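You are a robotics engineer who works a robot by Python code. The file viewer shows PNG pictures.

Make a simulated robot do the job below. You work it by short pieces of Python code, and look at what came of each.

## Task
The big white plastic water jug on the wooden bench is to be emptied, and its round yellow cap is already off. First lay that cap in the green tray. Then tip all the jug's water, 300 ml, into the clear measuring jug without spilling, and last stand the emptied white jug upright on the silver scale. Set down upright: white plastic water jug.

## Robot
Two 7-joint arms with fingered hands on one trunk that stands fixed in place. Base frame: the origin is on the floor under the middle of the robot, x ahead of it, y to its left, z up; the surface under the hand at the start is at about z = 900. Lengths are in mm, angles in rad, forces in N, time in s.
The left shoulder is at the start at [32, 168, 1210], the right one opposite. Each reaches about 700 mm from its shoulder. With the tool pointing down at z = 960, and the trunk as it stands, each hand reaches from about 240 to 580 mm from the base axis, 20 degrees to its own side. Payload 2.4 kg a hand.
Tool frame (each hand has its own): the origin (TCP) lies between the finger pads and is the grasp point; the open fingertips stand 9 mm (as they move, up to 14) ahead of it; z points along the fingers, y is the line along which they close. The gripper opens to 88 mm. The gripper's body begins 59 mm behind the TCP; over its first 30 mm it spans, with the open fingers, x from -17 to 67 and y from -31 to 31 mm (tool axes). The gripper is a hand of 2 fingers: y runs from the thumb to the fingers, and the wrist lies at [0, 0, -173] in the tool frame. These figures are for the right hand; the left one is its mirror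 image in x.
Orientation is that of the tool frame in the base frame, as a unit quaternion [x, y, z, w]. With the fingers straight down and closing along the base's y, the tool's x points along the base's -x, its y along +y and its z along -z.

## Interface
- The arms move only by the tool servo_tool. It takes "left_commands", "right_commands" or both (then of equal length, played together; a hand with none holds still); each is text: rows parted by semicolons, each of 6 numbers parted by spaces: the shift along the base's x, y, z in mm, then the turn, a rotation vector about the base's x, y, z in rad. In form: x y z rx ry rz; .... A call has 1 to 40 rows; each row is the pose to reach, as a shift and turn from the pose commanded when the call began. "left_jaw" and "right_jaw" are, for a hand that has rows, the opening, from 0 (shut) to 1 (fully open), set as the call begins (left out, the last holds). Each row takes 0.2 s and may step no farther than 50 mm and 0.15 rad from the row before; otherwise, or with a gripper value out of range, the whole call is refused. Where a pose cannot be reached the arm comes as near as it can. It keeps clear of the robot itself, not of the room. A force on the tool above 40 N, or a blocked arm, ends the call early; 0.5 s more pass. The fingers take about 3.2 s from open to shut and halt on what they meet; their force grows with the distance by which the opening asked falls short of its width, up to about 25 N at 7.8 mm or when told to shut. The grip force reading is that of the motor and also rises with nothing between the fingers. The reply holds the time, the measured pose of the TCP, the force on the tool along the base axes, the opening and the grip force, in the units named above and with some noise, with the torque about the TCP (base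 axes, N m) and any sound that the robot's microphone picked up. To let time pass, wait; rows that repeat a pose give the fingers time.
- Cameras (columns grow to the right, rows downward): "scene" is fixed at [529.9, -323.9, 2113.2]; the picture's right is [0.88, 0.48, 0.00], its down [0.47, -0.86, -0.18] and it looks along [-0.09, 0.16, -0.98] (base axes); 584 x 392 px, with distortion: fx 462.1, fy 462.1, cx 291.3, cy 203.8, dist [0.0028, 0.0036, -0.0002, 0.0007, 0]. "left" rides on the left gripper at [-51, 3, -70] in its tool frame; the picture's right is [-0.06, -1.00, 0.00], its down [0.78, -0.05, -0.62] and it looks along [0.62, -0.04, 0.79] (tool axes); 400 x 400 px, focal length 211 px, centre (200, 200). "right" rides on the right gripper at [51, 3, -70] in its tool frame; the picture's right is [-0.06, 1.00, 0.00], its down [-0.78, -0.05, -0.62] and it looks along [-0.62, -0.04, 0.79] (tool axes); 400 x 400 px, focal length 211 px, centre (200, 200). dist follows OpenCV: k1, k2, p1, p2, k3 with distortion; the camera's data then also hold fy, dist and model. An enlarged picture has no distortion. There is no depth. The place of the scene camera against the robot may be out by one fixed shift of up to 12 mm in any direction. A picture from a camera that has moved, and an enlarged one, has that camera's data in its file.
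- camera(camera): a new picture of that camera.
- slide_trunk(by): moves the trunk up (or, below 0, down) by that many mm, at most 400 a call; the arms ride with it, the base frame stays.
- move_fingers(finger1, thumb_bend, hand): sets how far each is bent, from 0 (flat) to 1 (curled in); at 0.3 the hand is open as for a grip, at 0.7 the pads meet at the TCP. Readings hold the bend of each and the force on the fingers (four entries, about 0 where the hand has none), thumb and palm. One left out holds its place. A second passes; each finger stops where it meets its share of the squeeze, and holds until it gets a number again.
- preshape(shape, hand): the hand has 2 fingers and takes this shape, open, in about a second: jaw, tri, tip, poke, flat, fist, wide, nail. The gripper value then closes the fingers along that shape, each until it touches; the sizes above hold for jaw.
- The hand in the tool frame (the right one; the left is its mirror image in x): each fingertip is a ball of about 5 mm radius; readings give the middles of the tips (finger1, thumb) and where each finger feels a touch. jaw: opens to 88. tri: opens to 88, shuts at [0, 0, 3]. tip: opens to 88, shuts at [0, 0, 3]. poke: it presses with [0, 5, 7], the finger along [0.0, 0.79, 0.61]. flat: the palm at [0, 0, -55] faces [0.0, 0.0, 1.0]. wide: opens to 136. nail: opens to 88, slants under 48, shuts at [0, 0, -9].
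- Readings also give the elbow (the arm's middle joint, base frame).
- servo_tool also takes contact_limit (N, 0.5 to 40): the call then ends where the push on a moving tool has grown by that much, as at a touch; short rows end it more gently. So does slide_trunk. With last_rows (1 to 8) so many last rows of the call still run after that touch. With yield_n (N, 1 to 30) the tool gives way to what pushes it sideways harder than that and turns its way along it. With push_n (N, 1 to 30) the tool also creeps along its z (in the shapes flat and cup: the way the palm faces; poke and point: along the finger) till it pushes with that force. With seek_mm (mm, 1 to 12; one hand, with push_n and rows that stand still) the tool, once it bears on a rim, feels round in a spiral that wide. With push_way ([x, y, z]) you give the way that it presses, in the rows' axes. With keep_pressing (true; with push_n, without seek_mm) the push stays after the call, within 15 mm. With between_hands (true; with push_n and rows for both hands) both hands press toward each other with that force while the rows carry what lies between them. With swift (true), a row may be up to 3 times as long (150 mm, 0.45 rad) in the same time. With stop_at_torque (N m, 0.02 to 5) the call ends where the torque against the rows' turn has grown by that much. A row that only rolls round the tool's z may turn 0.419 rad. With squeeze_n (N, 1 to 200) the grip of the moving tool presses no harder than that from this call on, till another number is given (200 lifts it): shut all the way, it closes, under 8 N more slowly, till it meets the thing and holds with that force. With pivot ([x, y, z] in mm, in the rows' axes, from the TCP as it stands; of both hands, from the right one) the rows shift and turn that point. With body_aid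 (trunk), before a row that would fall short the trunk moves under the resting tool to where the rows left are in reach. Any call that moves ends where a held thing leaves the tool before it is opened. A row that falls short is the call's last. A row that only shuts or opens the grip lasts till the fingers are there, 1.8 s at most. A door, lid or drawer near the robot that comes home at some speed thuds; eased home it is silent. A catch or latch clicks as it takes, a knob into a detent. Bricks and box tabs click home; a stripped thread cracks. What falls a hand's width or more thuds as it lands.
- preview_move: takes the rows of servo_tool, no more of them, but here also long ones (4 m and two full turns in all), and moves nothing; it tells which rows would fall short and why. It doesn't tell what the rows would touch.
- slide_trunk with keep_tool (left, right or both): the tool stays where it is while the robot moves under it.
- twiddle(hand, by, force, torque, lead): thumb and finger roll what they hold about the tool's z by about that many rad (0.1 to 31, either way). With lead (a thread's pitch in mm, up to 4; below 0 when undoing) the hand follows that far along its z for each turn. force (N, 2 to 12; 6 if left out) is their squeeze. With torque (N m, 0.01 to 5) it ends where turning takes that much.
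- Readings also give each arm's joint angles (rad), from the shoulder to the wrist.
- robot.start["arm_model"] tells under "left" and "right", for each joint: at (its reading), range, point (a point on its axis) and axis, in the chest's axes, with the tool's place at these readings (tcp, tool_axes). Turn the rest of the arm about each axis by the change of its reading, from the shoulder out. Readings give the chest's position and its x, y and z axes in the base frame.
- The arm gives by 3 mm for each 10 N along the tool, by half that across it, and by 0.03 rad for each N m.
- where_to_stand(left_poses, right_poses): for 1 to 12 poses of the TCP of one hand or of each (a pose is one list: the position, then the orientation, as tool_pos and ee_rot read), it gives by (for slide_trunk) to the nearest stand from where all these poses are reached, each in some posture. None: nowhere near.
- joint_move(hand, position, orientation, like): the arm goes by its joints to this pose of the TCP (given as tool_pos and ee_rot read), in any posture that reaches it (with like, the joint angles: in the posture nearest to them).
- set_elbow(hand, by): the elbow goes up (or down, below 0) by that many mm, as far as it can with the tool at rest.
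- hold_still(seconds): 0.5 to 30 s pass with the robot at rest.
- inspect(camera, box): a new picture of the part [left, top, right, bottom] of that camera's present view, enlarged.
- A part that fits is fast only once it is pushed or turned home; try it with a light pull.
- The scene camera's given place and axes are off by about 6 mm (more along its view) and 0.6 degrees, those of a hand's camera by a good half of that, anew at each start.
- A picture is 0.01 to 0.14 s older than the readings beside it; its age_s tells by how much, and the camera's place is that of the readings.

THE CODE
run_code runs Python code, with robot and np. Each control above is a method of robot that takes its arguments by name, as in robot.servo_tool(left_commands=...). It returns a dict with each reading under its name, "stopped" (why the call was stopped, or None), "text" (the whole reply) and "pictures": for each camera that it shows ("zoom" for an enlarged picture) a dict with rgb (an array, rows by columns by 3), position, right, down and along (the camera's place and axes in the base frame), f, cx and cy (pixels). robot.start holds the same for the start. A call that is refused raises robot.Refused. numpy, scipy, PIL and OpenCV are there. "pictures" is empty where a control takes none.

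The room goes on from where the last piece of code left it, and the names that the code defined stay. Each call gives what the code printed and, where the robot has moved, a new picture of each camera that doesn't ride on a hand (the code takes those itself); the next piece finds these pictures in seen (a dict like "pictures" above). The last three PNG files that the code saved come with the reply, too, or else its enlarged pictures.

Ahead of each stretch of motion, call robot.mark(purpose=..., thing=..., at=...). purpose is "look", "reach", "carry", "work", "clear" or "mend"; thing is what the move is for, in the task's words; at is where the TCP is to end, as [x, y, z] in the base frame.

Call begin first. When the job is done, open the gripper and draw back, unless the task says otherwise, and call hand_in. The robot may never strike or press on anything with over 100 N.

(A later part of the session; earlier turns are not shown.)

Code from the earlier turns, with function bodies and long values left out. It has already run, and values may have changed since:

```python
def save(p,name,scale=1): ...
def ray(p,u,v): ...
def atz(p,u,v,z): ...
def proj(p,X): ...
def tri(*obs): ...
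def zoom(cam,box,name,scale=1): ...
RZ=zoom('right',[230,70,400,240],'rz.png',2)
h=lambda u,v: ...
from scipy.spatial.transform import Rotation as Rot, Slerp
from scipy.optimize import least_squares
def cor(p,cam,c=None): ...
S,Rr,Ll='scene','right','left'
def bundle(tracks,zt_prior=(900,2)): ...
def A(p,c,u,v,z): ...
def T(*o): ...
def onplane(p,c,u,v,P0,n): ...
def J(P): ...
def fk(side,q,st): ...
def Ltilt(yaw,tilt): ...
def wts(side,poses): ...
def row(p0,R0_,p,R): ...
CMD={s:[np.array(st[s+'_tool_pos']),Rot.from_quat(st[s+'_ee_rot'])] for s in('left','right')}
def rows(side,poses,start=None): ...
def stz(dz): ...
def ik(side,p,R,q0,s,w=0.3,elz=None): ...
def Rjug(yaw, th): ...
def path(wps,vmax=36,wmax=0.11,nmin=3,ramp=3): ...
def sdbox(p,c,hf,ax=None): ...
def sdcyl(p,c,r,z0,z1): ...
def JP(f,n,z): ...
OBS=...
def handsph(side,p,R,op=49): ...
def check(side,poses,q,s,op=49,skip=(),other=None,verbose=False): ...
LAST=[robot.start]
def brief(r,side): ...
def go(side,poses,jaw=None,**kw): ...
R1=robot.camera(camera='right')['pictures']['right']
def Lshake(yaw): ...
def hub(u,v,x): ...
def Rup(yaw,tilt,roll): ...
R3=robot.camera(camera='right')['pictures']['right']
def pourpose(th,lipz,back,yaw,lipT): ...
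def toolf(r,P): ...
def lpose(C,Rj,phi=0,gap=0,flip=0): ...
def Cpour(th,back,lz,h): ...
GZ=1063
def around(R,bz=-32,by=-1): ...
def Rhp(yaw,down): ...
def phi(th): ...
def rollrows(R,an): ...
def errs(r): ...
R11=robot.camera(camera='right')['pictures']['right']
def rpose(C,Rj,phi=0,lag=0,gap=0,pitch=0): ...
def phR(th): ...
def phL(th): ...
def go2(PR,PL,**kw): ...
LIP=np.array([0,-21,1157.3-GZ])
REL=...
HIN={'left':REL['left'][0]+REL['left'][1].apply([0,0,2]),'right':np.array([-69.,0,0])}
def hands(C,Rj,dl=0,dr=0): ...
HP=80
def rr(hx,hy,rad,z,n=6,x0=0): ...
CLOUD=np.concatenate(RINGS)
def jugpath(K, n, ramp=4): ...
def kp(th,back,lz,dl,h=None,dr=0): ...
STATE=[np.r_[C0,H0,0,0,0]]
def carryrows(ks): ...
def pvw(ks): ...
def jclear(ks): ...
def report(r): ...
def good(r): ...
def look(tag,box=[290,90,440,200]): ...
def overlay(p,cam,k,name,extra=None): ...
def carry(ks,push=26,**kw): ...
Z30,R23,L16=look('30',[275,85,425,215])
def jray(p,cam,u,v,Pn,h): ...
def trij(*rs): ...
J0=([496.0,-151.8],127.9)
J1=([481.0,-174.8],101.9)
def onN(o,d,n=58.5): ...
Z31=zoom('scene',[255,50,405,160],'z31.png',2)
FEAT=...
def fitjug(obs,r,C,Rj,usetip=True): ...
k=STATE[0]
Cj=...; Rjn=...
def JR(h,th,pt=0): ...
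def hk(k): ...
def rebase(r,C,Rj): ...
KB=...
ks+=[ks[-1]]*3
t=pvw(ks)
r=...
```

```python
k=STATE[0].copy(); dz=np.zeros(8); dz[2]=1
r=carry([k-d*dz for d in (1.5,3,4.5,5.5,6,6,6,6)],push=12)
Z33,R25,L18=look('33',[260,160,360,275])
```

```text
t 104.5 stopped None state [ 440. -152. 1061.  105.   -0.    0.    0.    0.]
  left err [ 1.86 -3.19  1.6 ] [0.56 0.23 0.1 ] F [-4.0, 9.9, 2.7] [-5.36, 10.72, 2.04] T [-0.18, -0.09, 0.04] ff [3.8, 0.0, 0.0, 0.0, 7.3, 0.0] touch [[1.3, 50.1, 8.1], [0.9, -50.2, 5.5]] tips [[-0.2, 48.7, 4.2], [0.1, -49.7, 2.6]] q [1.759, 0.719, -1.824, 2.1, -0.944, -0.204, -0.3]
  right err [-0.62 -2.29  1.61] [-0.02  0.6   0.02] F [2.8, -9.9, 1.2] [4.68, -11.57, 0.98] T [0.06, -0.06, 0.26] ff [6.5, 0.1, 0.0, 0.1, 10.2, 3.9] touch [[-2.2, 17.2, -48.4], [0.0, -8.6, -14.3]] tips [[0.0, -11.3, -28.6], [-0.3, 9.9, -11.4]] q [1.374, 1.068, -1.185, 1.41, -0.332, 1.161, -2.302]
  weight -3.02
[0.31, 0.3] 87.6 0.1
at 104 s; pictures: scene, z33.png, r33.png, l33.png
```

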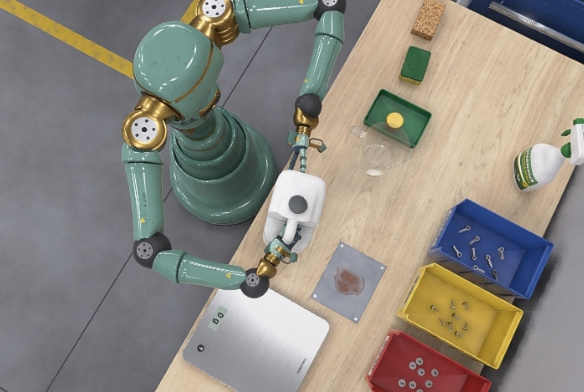

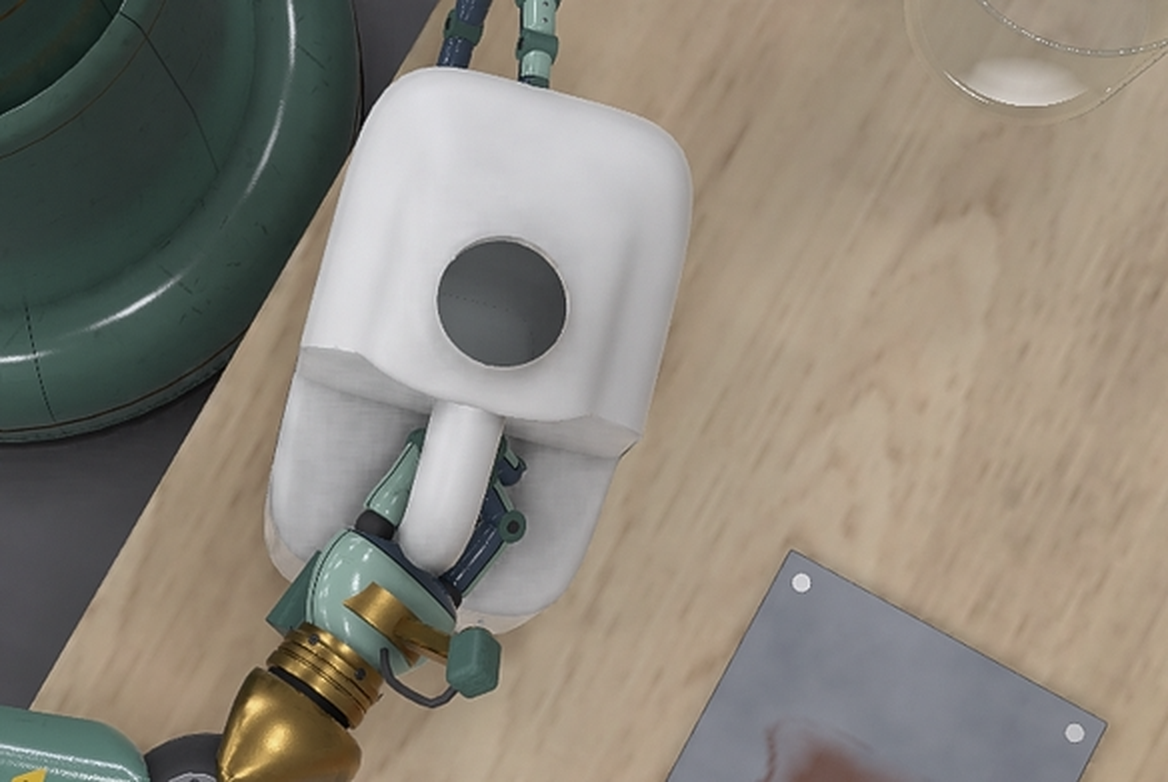

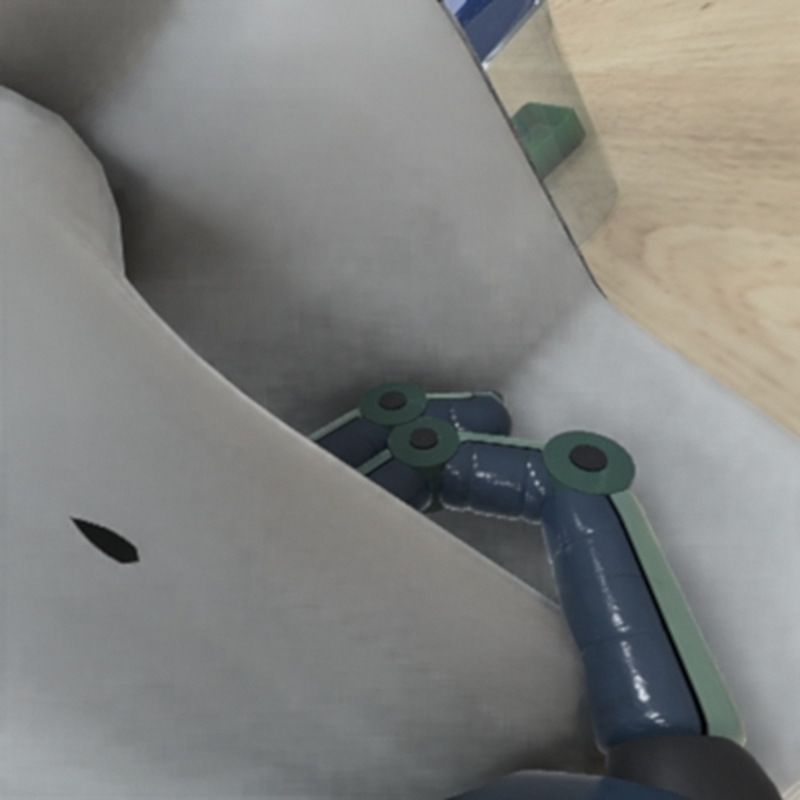

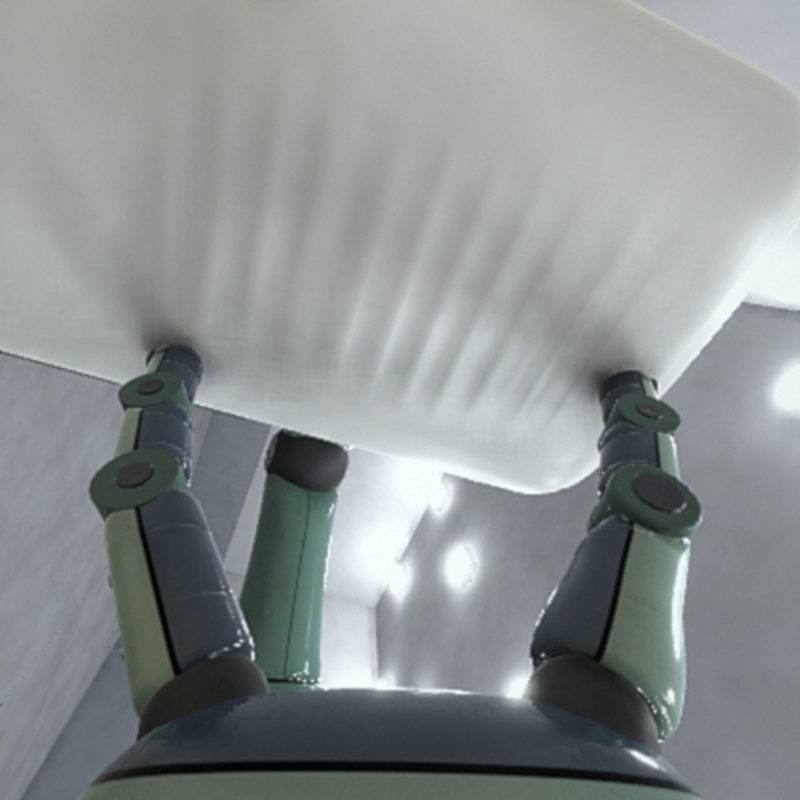

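```python
a=A(Z33,S,298,374,1045);b=A(Z33,S,620,458,1045);m=A(Z33,S,502,302,1157.3)
H0=np.degrees(np.arctan2(*(b-a)[[1,0]]))+90; P0=(a+b)/2
F=np.array([np.cos(np.radians(H0)),np.sin(np.radians(H0)),0]); N=np.array([-F[1],F[0],0])
print(H0,P0,J(m),np.linalg.norm(a-b))
C0=JP(21.5,0,GZ); FRONT=np.array([83.0,-5,1041-GZ])
CMD['left']=[np.array(r['left_tool_pos'])-3*F-[0,0,0.4],Rot.from_quat(r['left_ee_rot'])]
CMD['right']=[np.array(r['right_tool_pos'])+2.7*F,Rot.from_quat(r['right_ee_rot'])]
Lt=lpose(C0,JR(H0,0),phi=0,gap=10,flip=180)
lp=[(CMD['left'][0]+d*F,CMD['left'][1]) for d in (2,5,9)]; lp+=path([lp[-1],Lt],vmax=8,wmax=0.09,ramp=1)
rp=[(CMD['right'][0]-min(2.7,1.4*(i+1))*F,CMD['right'][1]) for i in range(len(lp))]
check('left',lp,r['left_joint angles'],r,skip=('jug',))
robot.mark(purpose='mend',thing='white plastic water jug',at=[float(x) for x in Lt[0]-4*F])
r=go2(rp,lp)
if r['stopped'] is None:
    r=robot.move_fingers(finger1=0.16,thumb_bend=0.14,hand='left'); LAST[0]=r; brief(r,'left')
Z34,R26,L19=look('34',[260,150,360,275])
```

```text
104.38087451600713 [ 443.63 -177.14 1045.  ] [  21.96   -7.93 1157.3 ] 116.08628887090063
{'mj': (31.0, 8, 11), 'table': (84.4, 8, 2), 'scale': (263.5, 0, 0), 'bins': (287.4, 8, 8), 'sponges': (173.9, 8, 16), 'traywall': (122.2, 8, 19)}
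clock: 106.8
left_tool_pos: [417.9, -56.0, 1039.4]
left_ee_rot: [-0.088, 0.704, -0.7, 0.087]
left_contact_force: [-0.8, 0.8, -1.2]
left_torque: [0.0, 0.0, 0.04]
left_gripper_width: 86.8
left_grasp_force: 0.0
left_shape: jaw
left_bend: [0.3, 0.31]
left_finger forces: [0.0, 0.1, 0.0, 0.0, 0.1, 0.1]
left_fingertips: [[0.5, 49.6, 2.5], [-0.2, -49.2, 2.1]]
left_joint angles: [1.143, 0.702, -1.129, 1.955, -1.173, 0.295, -0.719]
left_elbow: [243.9, 325.6, 995.0]
right_tool_pos: [465.0, -170.9, 1061.5]
right_ee_rot: [0.692, 0.281, 0.323, -0.581]
right_contact_force: [-0.4, -0.5, -0.8]
right_torque: [0.06, -0.15, 0.01]
right_gripper_width: 13.2
right_grasp_force: 9.9
right_shape: fingers
right_bend: [1.0, 0.81]
right_finger forces: [6.1, 0.0, 0.0, 0.1, 13.0, 1.0]
right_fingertips: [[-0.2, -13.6, -28.7], [0.3, 6.7, -9.7]]
right_touch: [[-2.1, 17.5, -46.9], [1.1, -17.5, -37.8]]
right_joint angles: [1.374, 1.066, -1.185, 1.415, -0.335, 1.152, -2.302]
right_elbow: [193.1, -394.5, 1062.2]
left joints allow a turn about the tool's z of: [2.443, -5.934]
right joints allow a turn about the tool's z of: [5.76, -0.873]
trunk travel left (down, up): [-329.0, 521.0]
chest position: [28.7, -1.2, 1101.5]
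chest axes: [[0.9949, 0.0001, -0.1013], [0.0, 1.0, 0.001], [0.1013, -0.001, 0.9949]]
right err [ 3.1  2.  -0.6] [-0.05 -0.11 -0.1 ]
left err [-0.14  1.24 -1.6 ] [ 0.31  0.12 -0.17]
stop None t 107.8 chest [28.7, -1.1, 1101.5]
{'tool_pos': [418.1, -56.2, 1039.4], 'ee_rot': [-0.088, 0.704, -0.7, 0.087], 'contact_force': [-0.3, -0.1, -0.9], 'mean force': [-0.02, 0.13, -0.32], 'torque': [0.0, -0.01, 0.02], 'gripper_width': 104.1, 'grasp_force': 0.0, 'shape': 'fingers', 'bend': [0.16, 0.12], 'finger forces': [0.0, 0.0, 0.1, 0.1, 0.0, 0.1], 'fingertips': [[0.0, 59.2, -1.4], [-0.4, -59.6, -2.6]], 'joint angles': [1.143, 0.7, -1.129, 1.953, -1.173, 0.293, -0.719], 'elbow': [243.9, 325.6, 995.0]}
at 108 s; pictures: scene, z34.png, r34.png, l34.png
```

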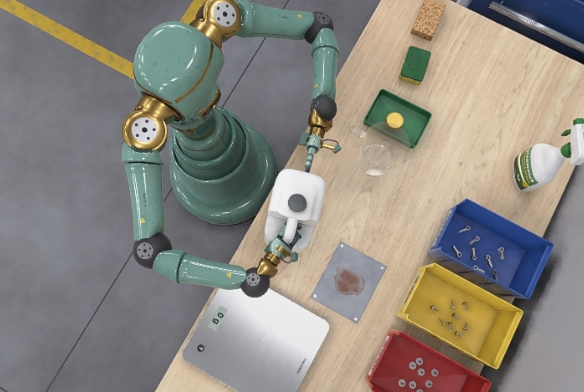

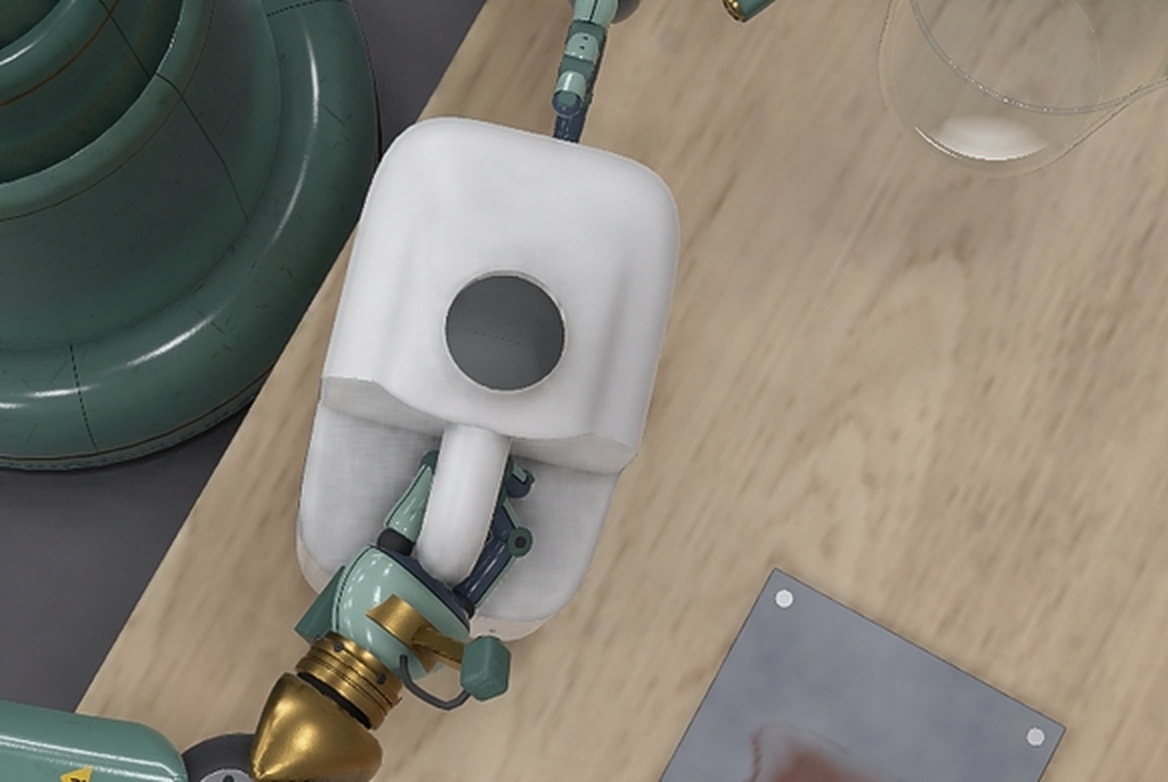

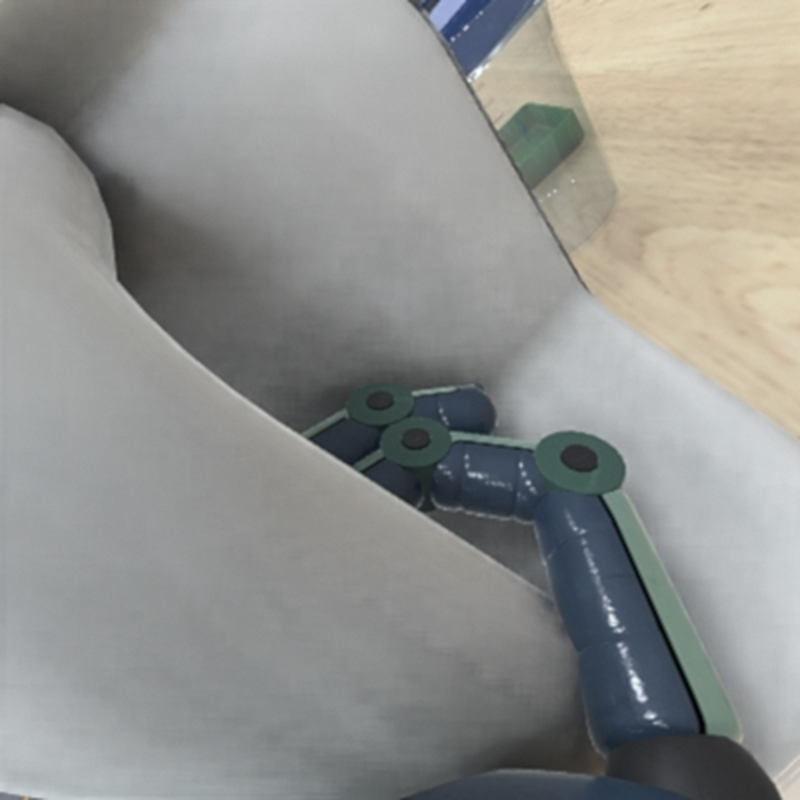

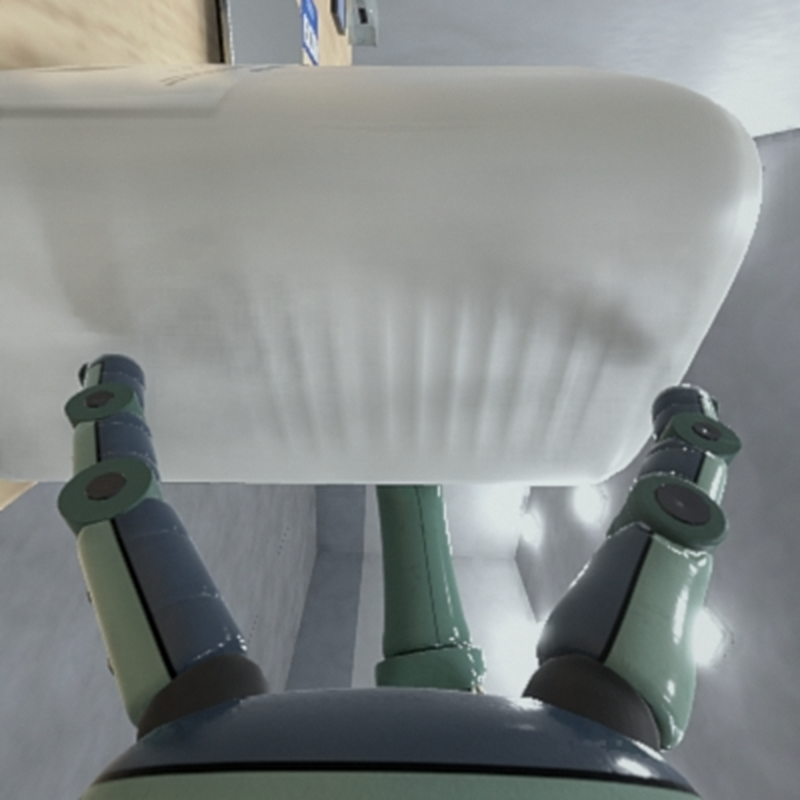

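```python
p,R=CMD['left']
r=go('left',[(p-d*F+[0,0,-0.2*d],R) for d in (0.5,1.5,3,4.5,5.5,6)],jaw=0.92)
if r['stopped'] is None and r['left_gripper_width']<86:
    piv=[float(x) for x in C0-np.array(r['right_tool_pos'])]
    r=go2([tuple(CMD['right'])]*8,[tuple(CMD['left'])]*8,push_n=23,between_hands=True,pivot=piv)
Z35,R27,L20=look('35',[260,150,360,275])
```

```text
stop None t 110.2 chest [28.5, -0.8, 1101.5]
{'tool_pos': [419.2, -62.5, 1040.8], 'ee_rot': [-0.089, 0.704, -0.699, 0.086], 'contact_force': [-2.6, 2.3, 1.0], 'torque': [0.12, 0.08, -0.01], 'gripper_width': 79.7, 'grasp_force': 0.1, 'shape': 'jaw', 'bend': [0.33, 0.34], 'finger forces': [3.2, 0.0, 0.0, 0.0, 0.2, 0.0], 'fingertips': [[0.2, 47.2, 2.8], [0.6, -45.9, 1.9]], 'touch': [[-2.6, 49.7, 7.0], None], 'joint angles': [1.164, 0.682, -1.15, 1.941, -1.189, 0.283, -0.7], 'elbow': [245.6, 318.6, 999.2]}
left joints allow a turn about the tool's z of [2.443, -5.934]
err [-0.33  0.55  1.  ] [ 0.37  0.29 -0.16]
clock: 112.2
left_tool_pos: [422.0, -62.3, 1041.4]
left_ee_rot: [-0.091, 0.704, -0.699, 0.087]
left_contact_force: [-7.5, 22.8, 1.9]
left_mean force: [-6.55, 19.94, 0.42]
left_torque: [0.12, 0.05, 0.01]
left_gripper_width: 82.1
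left_grasp_force: 0.1
left_shape: jaw
left_bend: [0.31, 0.33]
left_finger forces: [12.8, 0.1, 0.0, 0.1, 10.3, 0.0]
left_fingertips: [[-0.2, 48.9, 3.1], [0.4, -48.3, 2.5]]
left_touch: [[-2.9, 53.0, 6.4], [-0.8, -53.1, 7.1]]
left_joint angles: [1.182, 0.677, -1.162, 1.932, -1.197, 0.276, -0.679]
left_elbow: [248.5, 318.6, 1001.4]
right_tool_pos: [461.6, -171.6, 1061.6]
right_ee_rot: [0.693, 0.28, 0.323, -0.58]
right_contact_force: [6.1, -20.5, 2.6]
right_mean force: [4.9, -18.97, 1.88]
right_torque: [-0.07, -0.14, 0.21]
right_gripper_width: 12.8
right_grasp_force: 17.7
right_shape: fingers
right_bend: [1.0, 0.83]
right_finger forces: [8.3, 0.0, 0.1, 0.1, 22.0, 5.1]
right_fingertips: [[0.8, -12.2, -28.8], [0.5, 9.0, -10.3]]
right_touch: [[-2.3, 16.7, -48.3], [0.5, -10.1, -15.1]]
right_joint angles: [1.367, 1.073, -1.18, 1.428, -0.335, 1.147, -2.3]
right_elbow: [189.4, -392.8, 1064.3]
left joints allow a turn about the tool's z of: [2.443, -5.934]
right joints allow a turn about the tool's z of: [5.76, -1.047]
trunk travel left (down, up): [-329.0, 521.0]
chest position: [28.2, -0.9, 1099.7]
chest axes: [[0.9949, 0.0001, -0.1006], [0.0, 1.0, 0.0005], [0.1006, -0.0005, 0.9949]]
right err [-0.3  1.3 -0.5] [-0.16 -0.04 -0.25]
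left err [2.47 0.75 1.6 ] [0.36 0.37 0.08]
at 112 s; pictures: scene, z35.png, r35.png, l35.png
```

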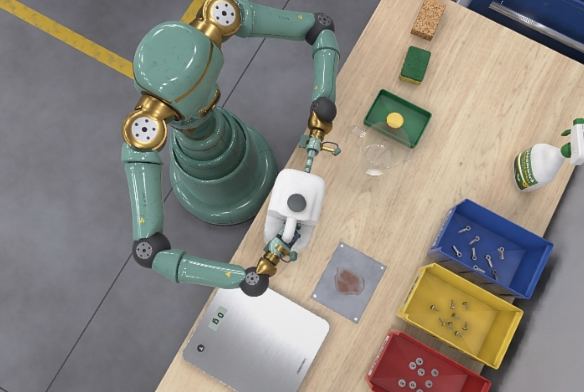

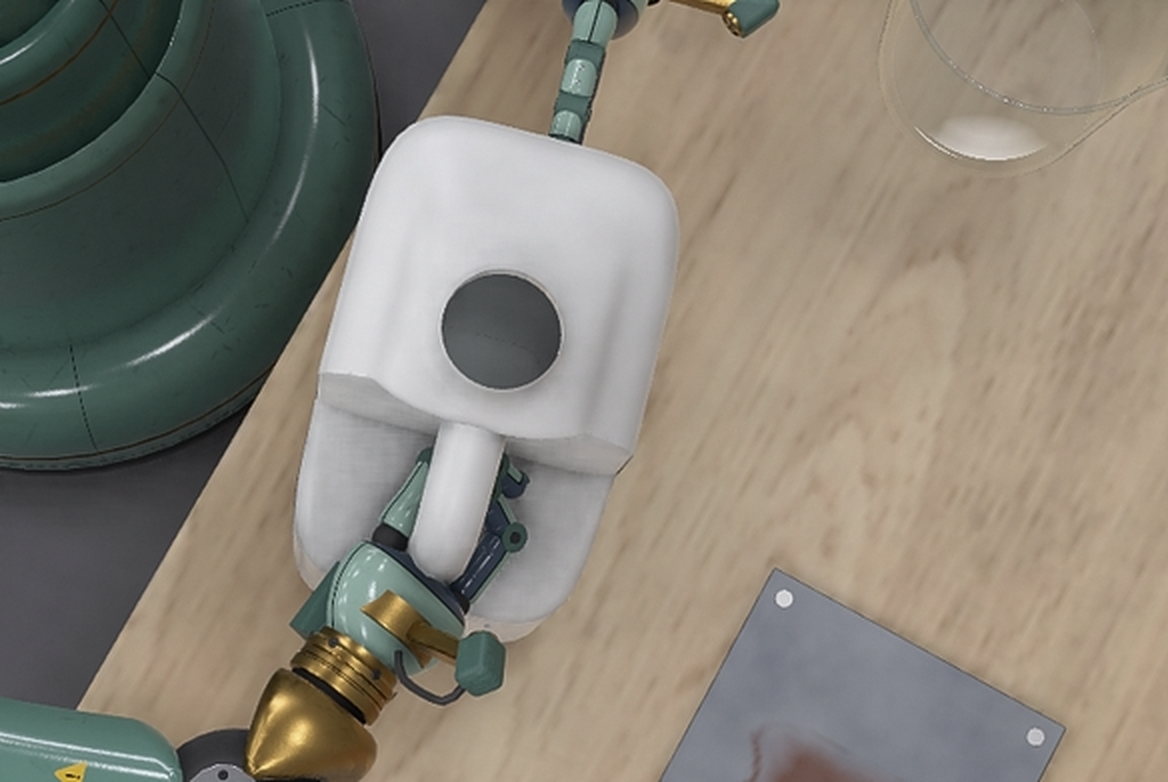

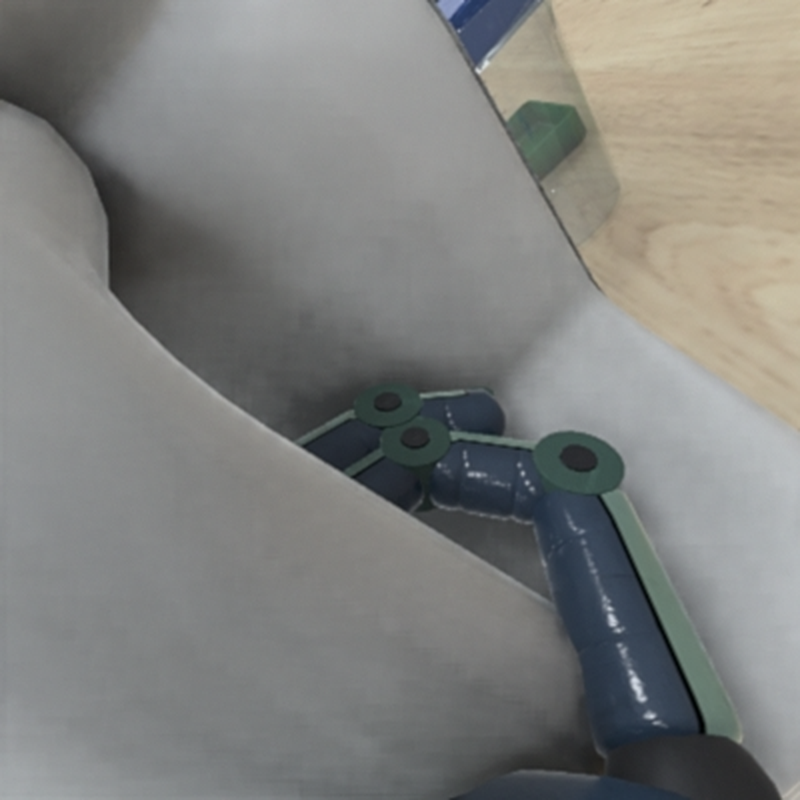

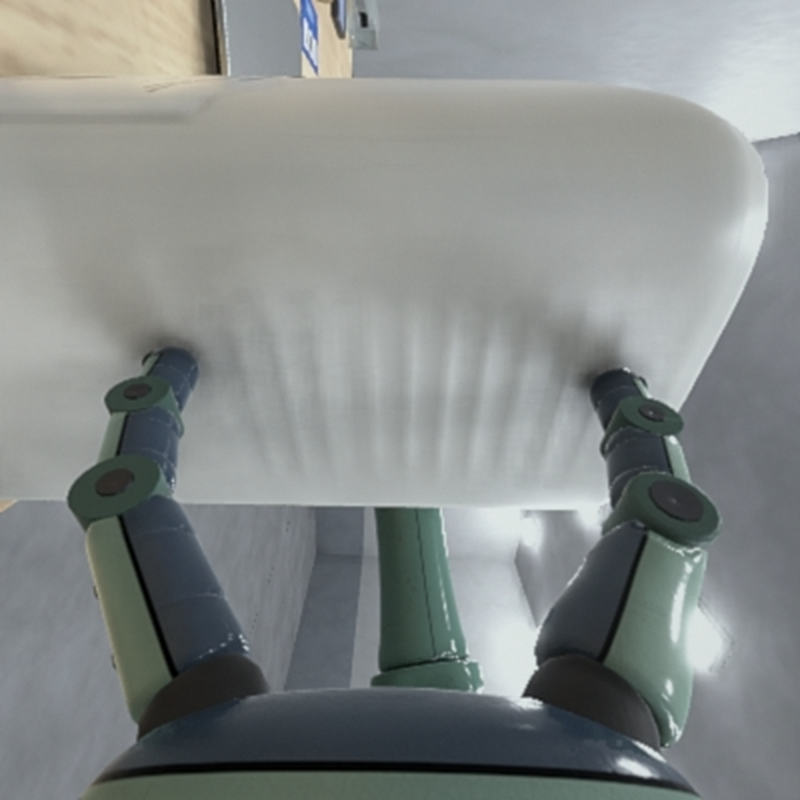

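```python
piv=[float(x) for x in C0-np.array(r['right_tool_pos'])]
r=go2([tuple(CMD['right'])]*6,[tuple(CMD['left'])]*6,push_n=21,between_hands=True,pivot=piv,left_jaw=1.0)
Z35,R27,L20=look('35',[260,150,360,275])
```

```text
clock: 114.2
left_tool_pos: [421.4, -64.1, 1041.0]
left_ee_rot: [-0.09, 0.705, -0.698, 0.088]
left_contact_force: [-5.7, 19.9, 0.2]
left_mean force: [-5.97, 21.72, 0.32]
left_torque: [0.1, 0.07, 0.05]
left_gripper_width: 86.2
left_grasp_force: 0.0
left_shape: jaw
left_bend: [0.31, 0.31]
left_finger forces: [11.9, 0.1, 0.0, 0.0, 9.4, 0.1]
left_fingertips: [[0.0, 48.4, 4.9], [-0.1, -48.8, 3.4]]
left_touch: [[-2.0, 52.7, 6.9], [-1.4, -52.1, 7.0]]
left_joint angles: [1.182, 0.679, -1.164, 1.932, -1.199, 0.276, -0.679]
left_elbow: [248.5, 318.6, 1001.4]
right_tool_pos: [462.0, -173.3, 1062.3]
right_ee_rot: [0.692, 0.281, 0.323, -0.58]
right_contact_force: [4.9, -19.4, 2.0]
right_mean force: [4.78, -19.94, 1.99]
right_torque: [-0.04, -0.12, 0.21]
right_gripper_width: 12.4
right_grasp_force: 18.1
right_shape: fingers
right_bend: [0.99, 0.85]
right_finger forces: [8.9, 0.0, 0.0, 0.0, 23.8, 3.5]
right_fingertips: [[0.8, -12.2, -28.8], [0.5, 9.0, -10.3]]
right_touch: [[-1.6, 17.2, -47.2], [-0.3, -8.5, -12.4]]
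right_joint angles: [1.368, 1.072, -1.18, 1.424, -0.337, 1.15, -2.3]
right_elbow: [189.4, -392.8, 1064.3]
left joints allow a turn about the tool's z of: [2.443, -5.934]
right joints allow a turn about the tool's z of: [5.76, -1.047]
trunk travel left (down, up): [-329.0, 521.0]
chest position: [28.4, -1.0, 1099.7]
chest axes: [[0.9949, 0.0, -0.1008], [0.0, 1.0, 0.0006], [0.1008, -0.0006, 0.9949]]
right err [ 0.1 -0.4  0.2] [-0.13 -0.14 -0.14]
left err [ 1.87 -1.05  1.2 ] [0.54 0.23 0.08]
at 114 s; pictures: scene, z35.png, r35.png, l35.png
```

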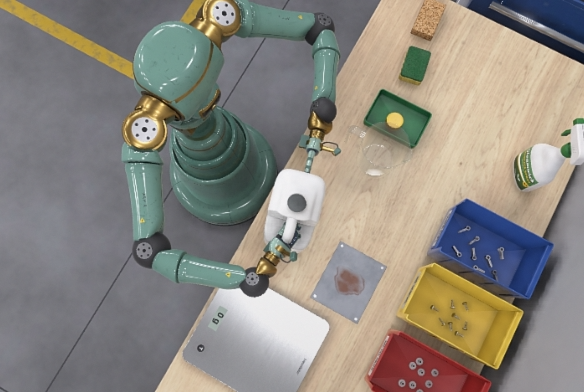

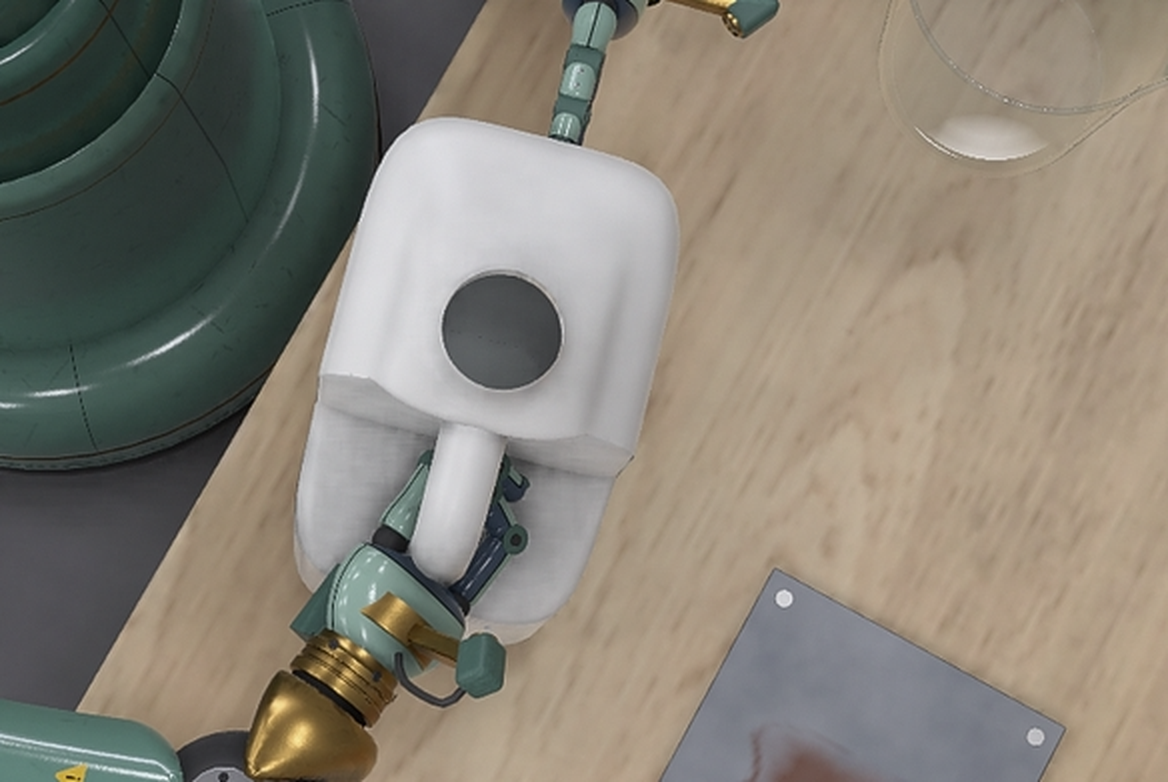

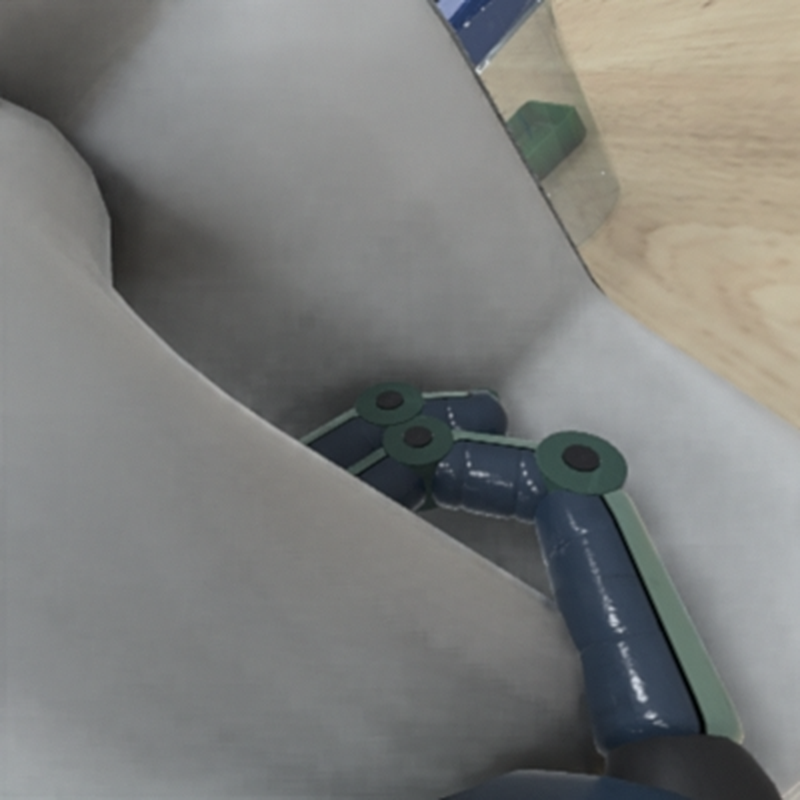

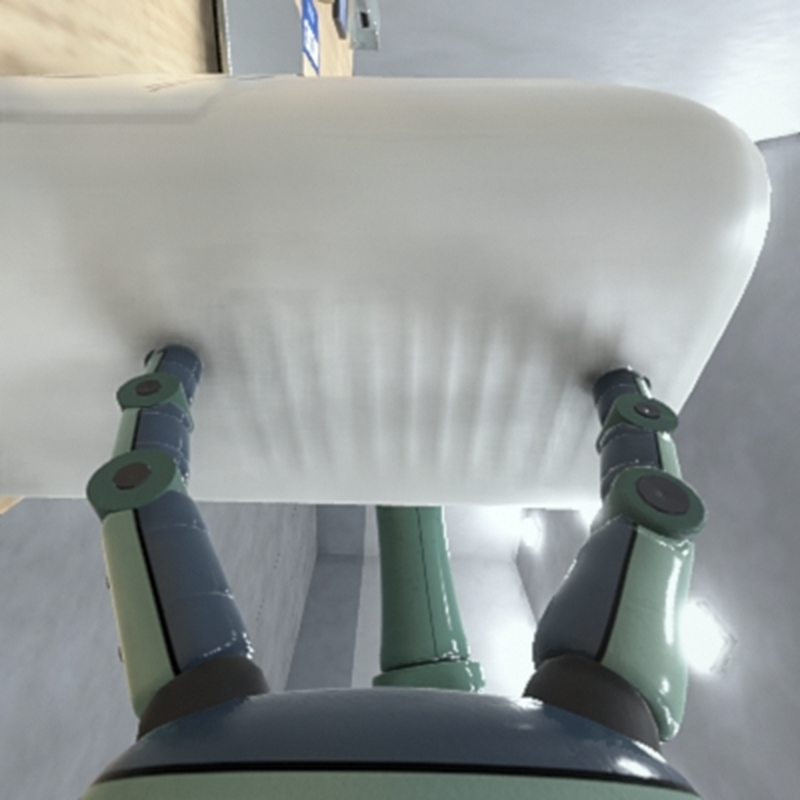

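```python
Cj,Rjn=fitjug([('mouth',Z35,S,502,329),('nN',Z35,S,316,400),('nF',Z35,S,615,475),('nF',R27,Rr,598,287)],r,C0,JR(H0,3))
# state: x y z heading tilt leftyaw rightyaw pitch rightlead
def hk(k):
    C=k[:3];Rj=JR(k[3],k[4],k[7]);o={}
    for s,Q in(('left',Rot.from_euler('z',k[5],degrees=True)),('right',Rot.from_euler('ZX',[k[6],k[8]],degrees=True))):
        p=HIN[s]+Q.apply(REL[s][0]-HIN[s]); o[s]=(C+Rj.apply(p),Rj*Q*REL[s][1])
    return o
Cj[2]+=900.3+2-(Cj+Rjn.apply(CLOUD))[:,2].min(); print(Cj)
rebase(r,Cj,Rjn); STATE[0]=np.r_[STATE[0],0]; k0=STATE[0]
def kp(th,back,lz,dl,h=None,dr=0,lead=0): h=HP if h is None else h; return np.r_[Cpour(th,back,lz,h)[0],h,th,dl,dr,0,lead]
K2=[k0,np.r_[k0[:3]+[-5,10,35],k0[3]-2,k0[4]+4,0,0,0,0],[418,-70,1135,95,30,0,0,0,1.5],[412,15,1148,88,52,0,0,0,3]]
ks=list(jugpath(K2,27,5)); ks+=[ks[-1]]*2
KP=[kp(74,28,1136,-4,lead=3.5),kp(90,24,1105,-8,lead=3.5),kp(106,22,1087,-12,lead=3),kp(120,21,1075,-15,lead=2),kp(135,20,1070,-18),kp(150,21,1068,-22),kp(160,24,1068,-24)]
print(jclear(ks[::3])); t=pvw(ks+KP); print(t)
for s in('left','right'): print(check(s,[hk(k)[s] for k in ks[::3]+KP],r[s+'_joint angles'],r,op=52 if s=='left' else 15,skip=('jug',)))
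if 'every row is in reach' in t:
    robot.mark(purpose='carry',thing='white plastic water jug',at=[float(x) for x in hk(KP[0])['right'][0]])
    r=carry(ks,push=21)
    Z36,R28,L21=look('36',[255,80,405,190]); overlay(Z36,S,STATE[0],'z36.png')
```

```text
res [ 0.05  0.23  0.09  0.25  0.02  0.18 -0.36 -0.12 -0.62  0.05 -0.38]
C [ 436.56 -153.81 1060.06] heading,pitch,tilt [105.54   0.63   3.59] mouth [ 441.97 -151.23 1154.17] lip [ 462.17 -145.63 1152.85]
tips in jug [[ 86.82 -13.43 -65.84]
 [ 86.26  -7.59  31.19]] ring [-68.78  -0.95   7.07]
clear {'mj': 124, 'table': -6}
[ 436.56 -153.81 1067.28]
[(4, 124, 4), (5, 123, 22), (10, 119, 40), (16, 109, 50), (24, 95, 59), (32, 80, 68), (39, 61, 79), (46, 48, 92), (51, 42, 101), (52, 41, 104)]
every row is in reach
left fingertips at the last pose, as now bent (base frame): [[495.0, 192.0, 1228.0], [533.0, 187.0, 1139.0]]
right fingertips at the last pose, as now bent (base frame): [[509.0, 69.0, 1157.0], [485.0, 82.0, 1163.0]]
{'mj': (20.3, 5, 8), 'table': (83.7, 0, 2), 'scale': (274.0, 0, 0), 'bins': (259.6, 16, 1), 'sponges': (101.1, 11, 8), 'traywall': (104.2, 11, 8)}
[ 1.6   0.92 -1.2   1.07 -0.11  1.19  1.4 ]
{'mj': (48.1, 10, 0), 'table': (137.7, 0, 17), 'scale': (119.6, 0, 17), 'bins': (229.6, 16, 12), 'sponges': (270.9, 11, 0), 'traywall': (186.1, 11, 0)}
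[ 1.85  0.22 -1.67  0.81  0.08  1.21  0.41]
t 120.5 stopped None state [ 412.   15. 1148.   88.   52.    0.    0.    0.    3.]
  left err [0.07 2.74 0.54] [-0.43  0.04  0.89] F [0.6, 21.4, -4.1] [0.21, 21.13, -3.04] T [-0.1, 0.07, 0.17] ff [8.7, 0.0, 0.0, 0.0, 13.0, 0.0] touch [[-2.5, 51.4, 7.0], [0.6, -52.2, 7.2]] tips [[0.0, 48.4, 4.9], [-0.1, -48.8, 3.4]] q [1.182, 1.009, -0.801, 1.724, -0.415, 1.082, -0.307]
  right err [-0.93  4.5  -1.04] [ 0.55 -0.41  0.15] F [0.0, -22.2, -1.3] [0.05, -20.92, -2.35] T [0.38, -0.44, 0.22] ff [18.7, 0.1, 0.0, 0.0, 40.4, 3.7] touch [[-2.9, 18.1, -48.4], [1.0, -17.2, -41.7]] tips [[-0.3, -10.2, -28.9], [-0.6, 8.8, -12.1]] q [1.934, 0.888, -1.566, 1.89, -0.756, 0.614, -0.641]
  weight 5.390000000000001
[0.31, 0.3] 87.5 0.0
at 120 s; pictures: scene, r36.png, l36.png, z36.png
```

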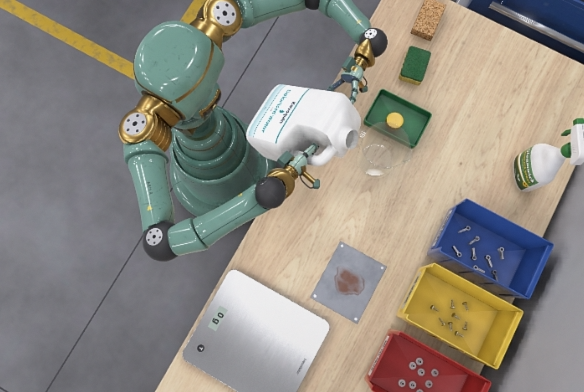

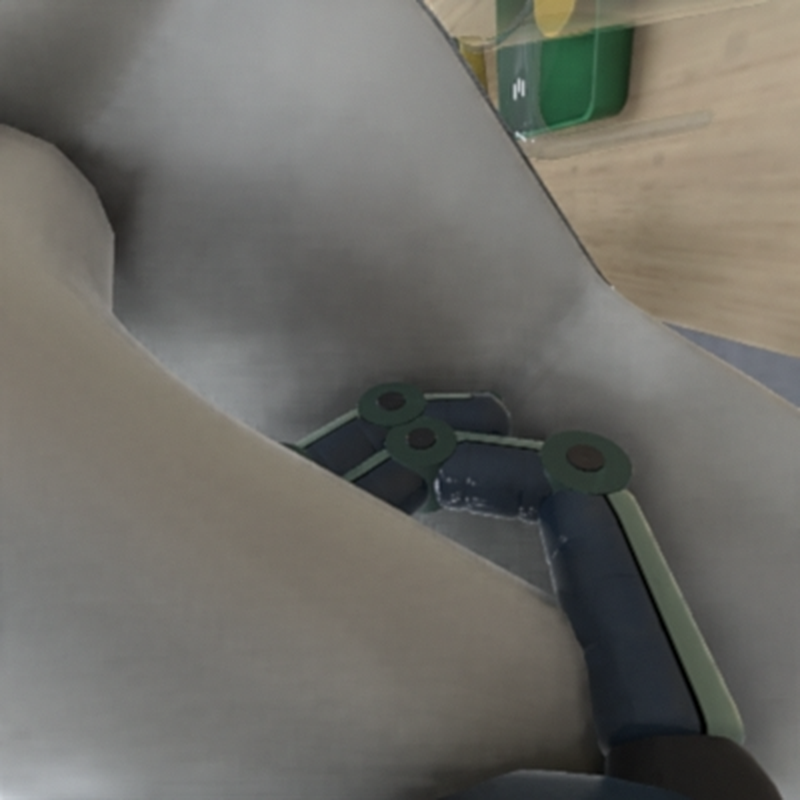

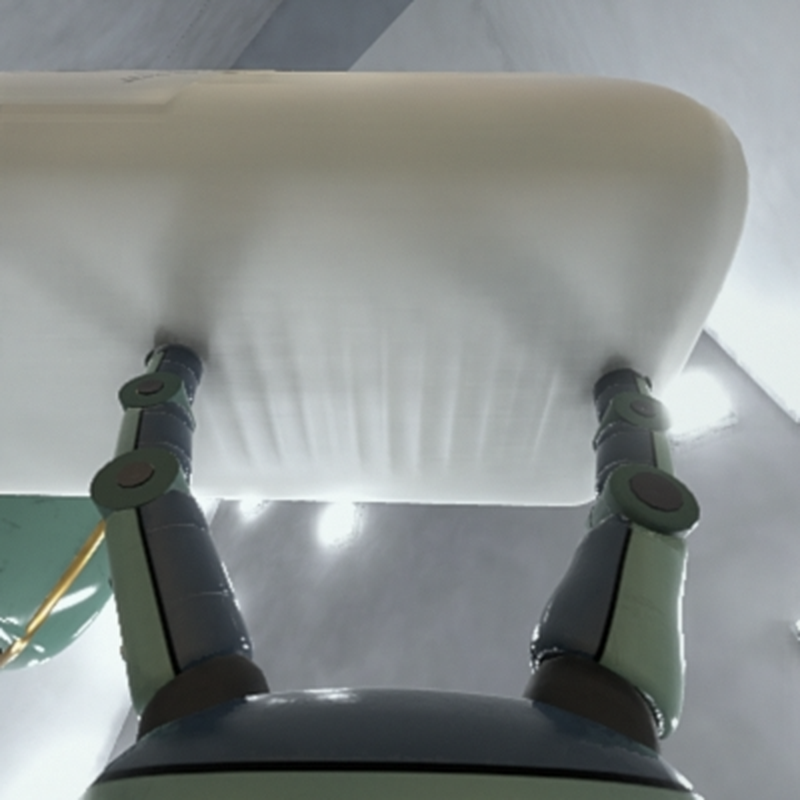

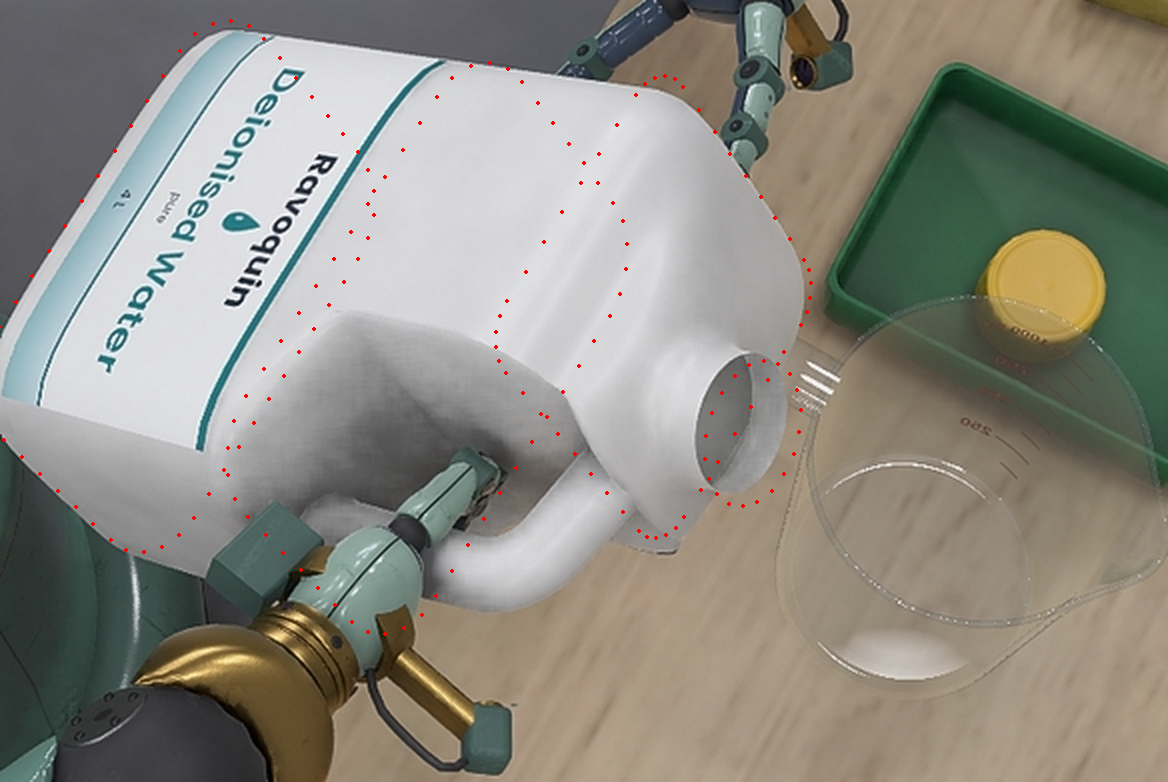

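```python
k=STATE[0]
Cj,Rjn=fitjug([('mouth',Z36,S,741,423),('nN',Z36,S,336,310),('drop',Z36,S,239,221),('lend',Z36,S,199,450),('lfront',Z36,S,441,62),('nF',R28,Rr,612,287)],r,k[:3],JR(k[3],k[4]))
rebase(r,Cj,Rjn); STATE[0]=np.r_[STATE[0],0]
K3=[STATE[0],[420,85,1140,82,66,-2,0,0,0.5],kp(80,27,1125,-5,lead=0.7)]
ks=list(jugpath(K3,17,4)); ks+=[ks[-1]]*3
print(jclear(ks[::2])); t=pvw(ks); print(t)
if 'every row is in reach' in t and min(c[1] for c in jclear(ks))>15:
    r=carry(ks,push=21)
    Z37,R29,L22=look('37',[275,65,425,185]); overlay(Z37,S,STATE[0],'z37.png')
```

```text
res [-0.05  0.25  0.7  -0.31  0.05  0.39 -0.53 -0.39 -0.57 -0.4   0.01 -1.09
  0.    0.65  0.16]
C [ 406.92   17.09 1141.13] heading,pitch,tilt [88.67  0.43 52.09] mouth [ 481.31   15.8  1199.07] lip [ 494.21   15.37 1182.5 ]
tips in jug [[ 87.79 -11.39 -63.16]
 [ 87.51  -5.46  33.88]] ring [-66.42   0.41   5.37]
clear {'mj': 38, 'table': 98}
[(52, 38, 99), (54, 36, 102), (58, 35, 109), (62, 34, 117), (66, 33, 126), (71, 32, 135), (75, 30, 143), (79, 26, 147), (80, 24, 149), (80, 24, 149)]
every row is in reach
left fingertips at the last pose, as now bent (base frame): [[386.0, 210.0, 1108.0], [478.0, 193.0, 1131.0]]
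right fingertips at the last pose, as now bent (base frame): [[433.0, 80.0, 1132.0], [424.0, 91.0, 1110.0]]
t 125.0 stopped None state [ 430.36  122.45 1129.31   80.     80.     -5.      0.      0.      0.7 ]
  left err [-1.69  0.8   1.14] [-0.69  0.08  0.19] F [3.9, 21.3, -2.8] [3.56, 21.28, -2.68] T [-0.01, 0.04, 0.23] ff [8.5, 0.0, 0.0, 0.0, 13.1, 0.0] touch [[-2.0, 52.7, 6.0], [-1.0, -51.5, 6.4]] tips [[0.2, 50.9, 2.5], [0.1, -49.8, 3.0]] q [1.299, 0.927, -0.866, 1.114, -0.243, 1.689, 0.023]
  right err [-1.7   0.56 -0.04] [-0.18 -0.02  0.24] F [-3.9, -21.2, -4.1] [-3.5, -21.08, -2.94] T [0.18, -0.53, 0.17] ff [20.8, 0.1, 0.1, 0.0, 60.5, 3.7] touch [[-2.6, 16.6, -49.1], [1.0, -18.5, -40.4]] tips [[-0.2, -12.2, -29.2], [-0.6, 8.8, -12.1]] q [2.016, 0.518, -1.73, 1.716, -0.707, 0.445, -0.094]
  weight 5.62
[0.29, 0.28] 87.4 0.0
at 125 s; pictures: scene, r37.png, l37.png, z37.png
```

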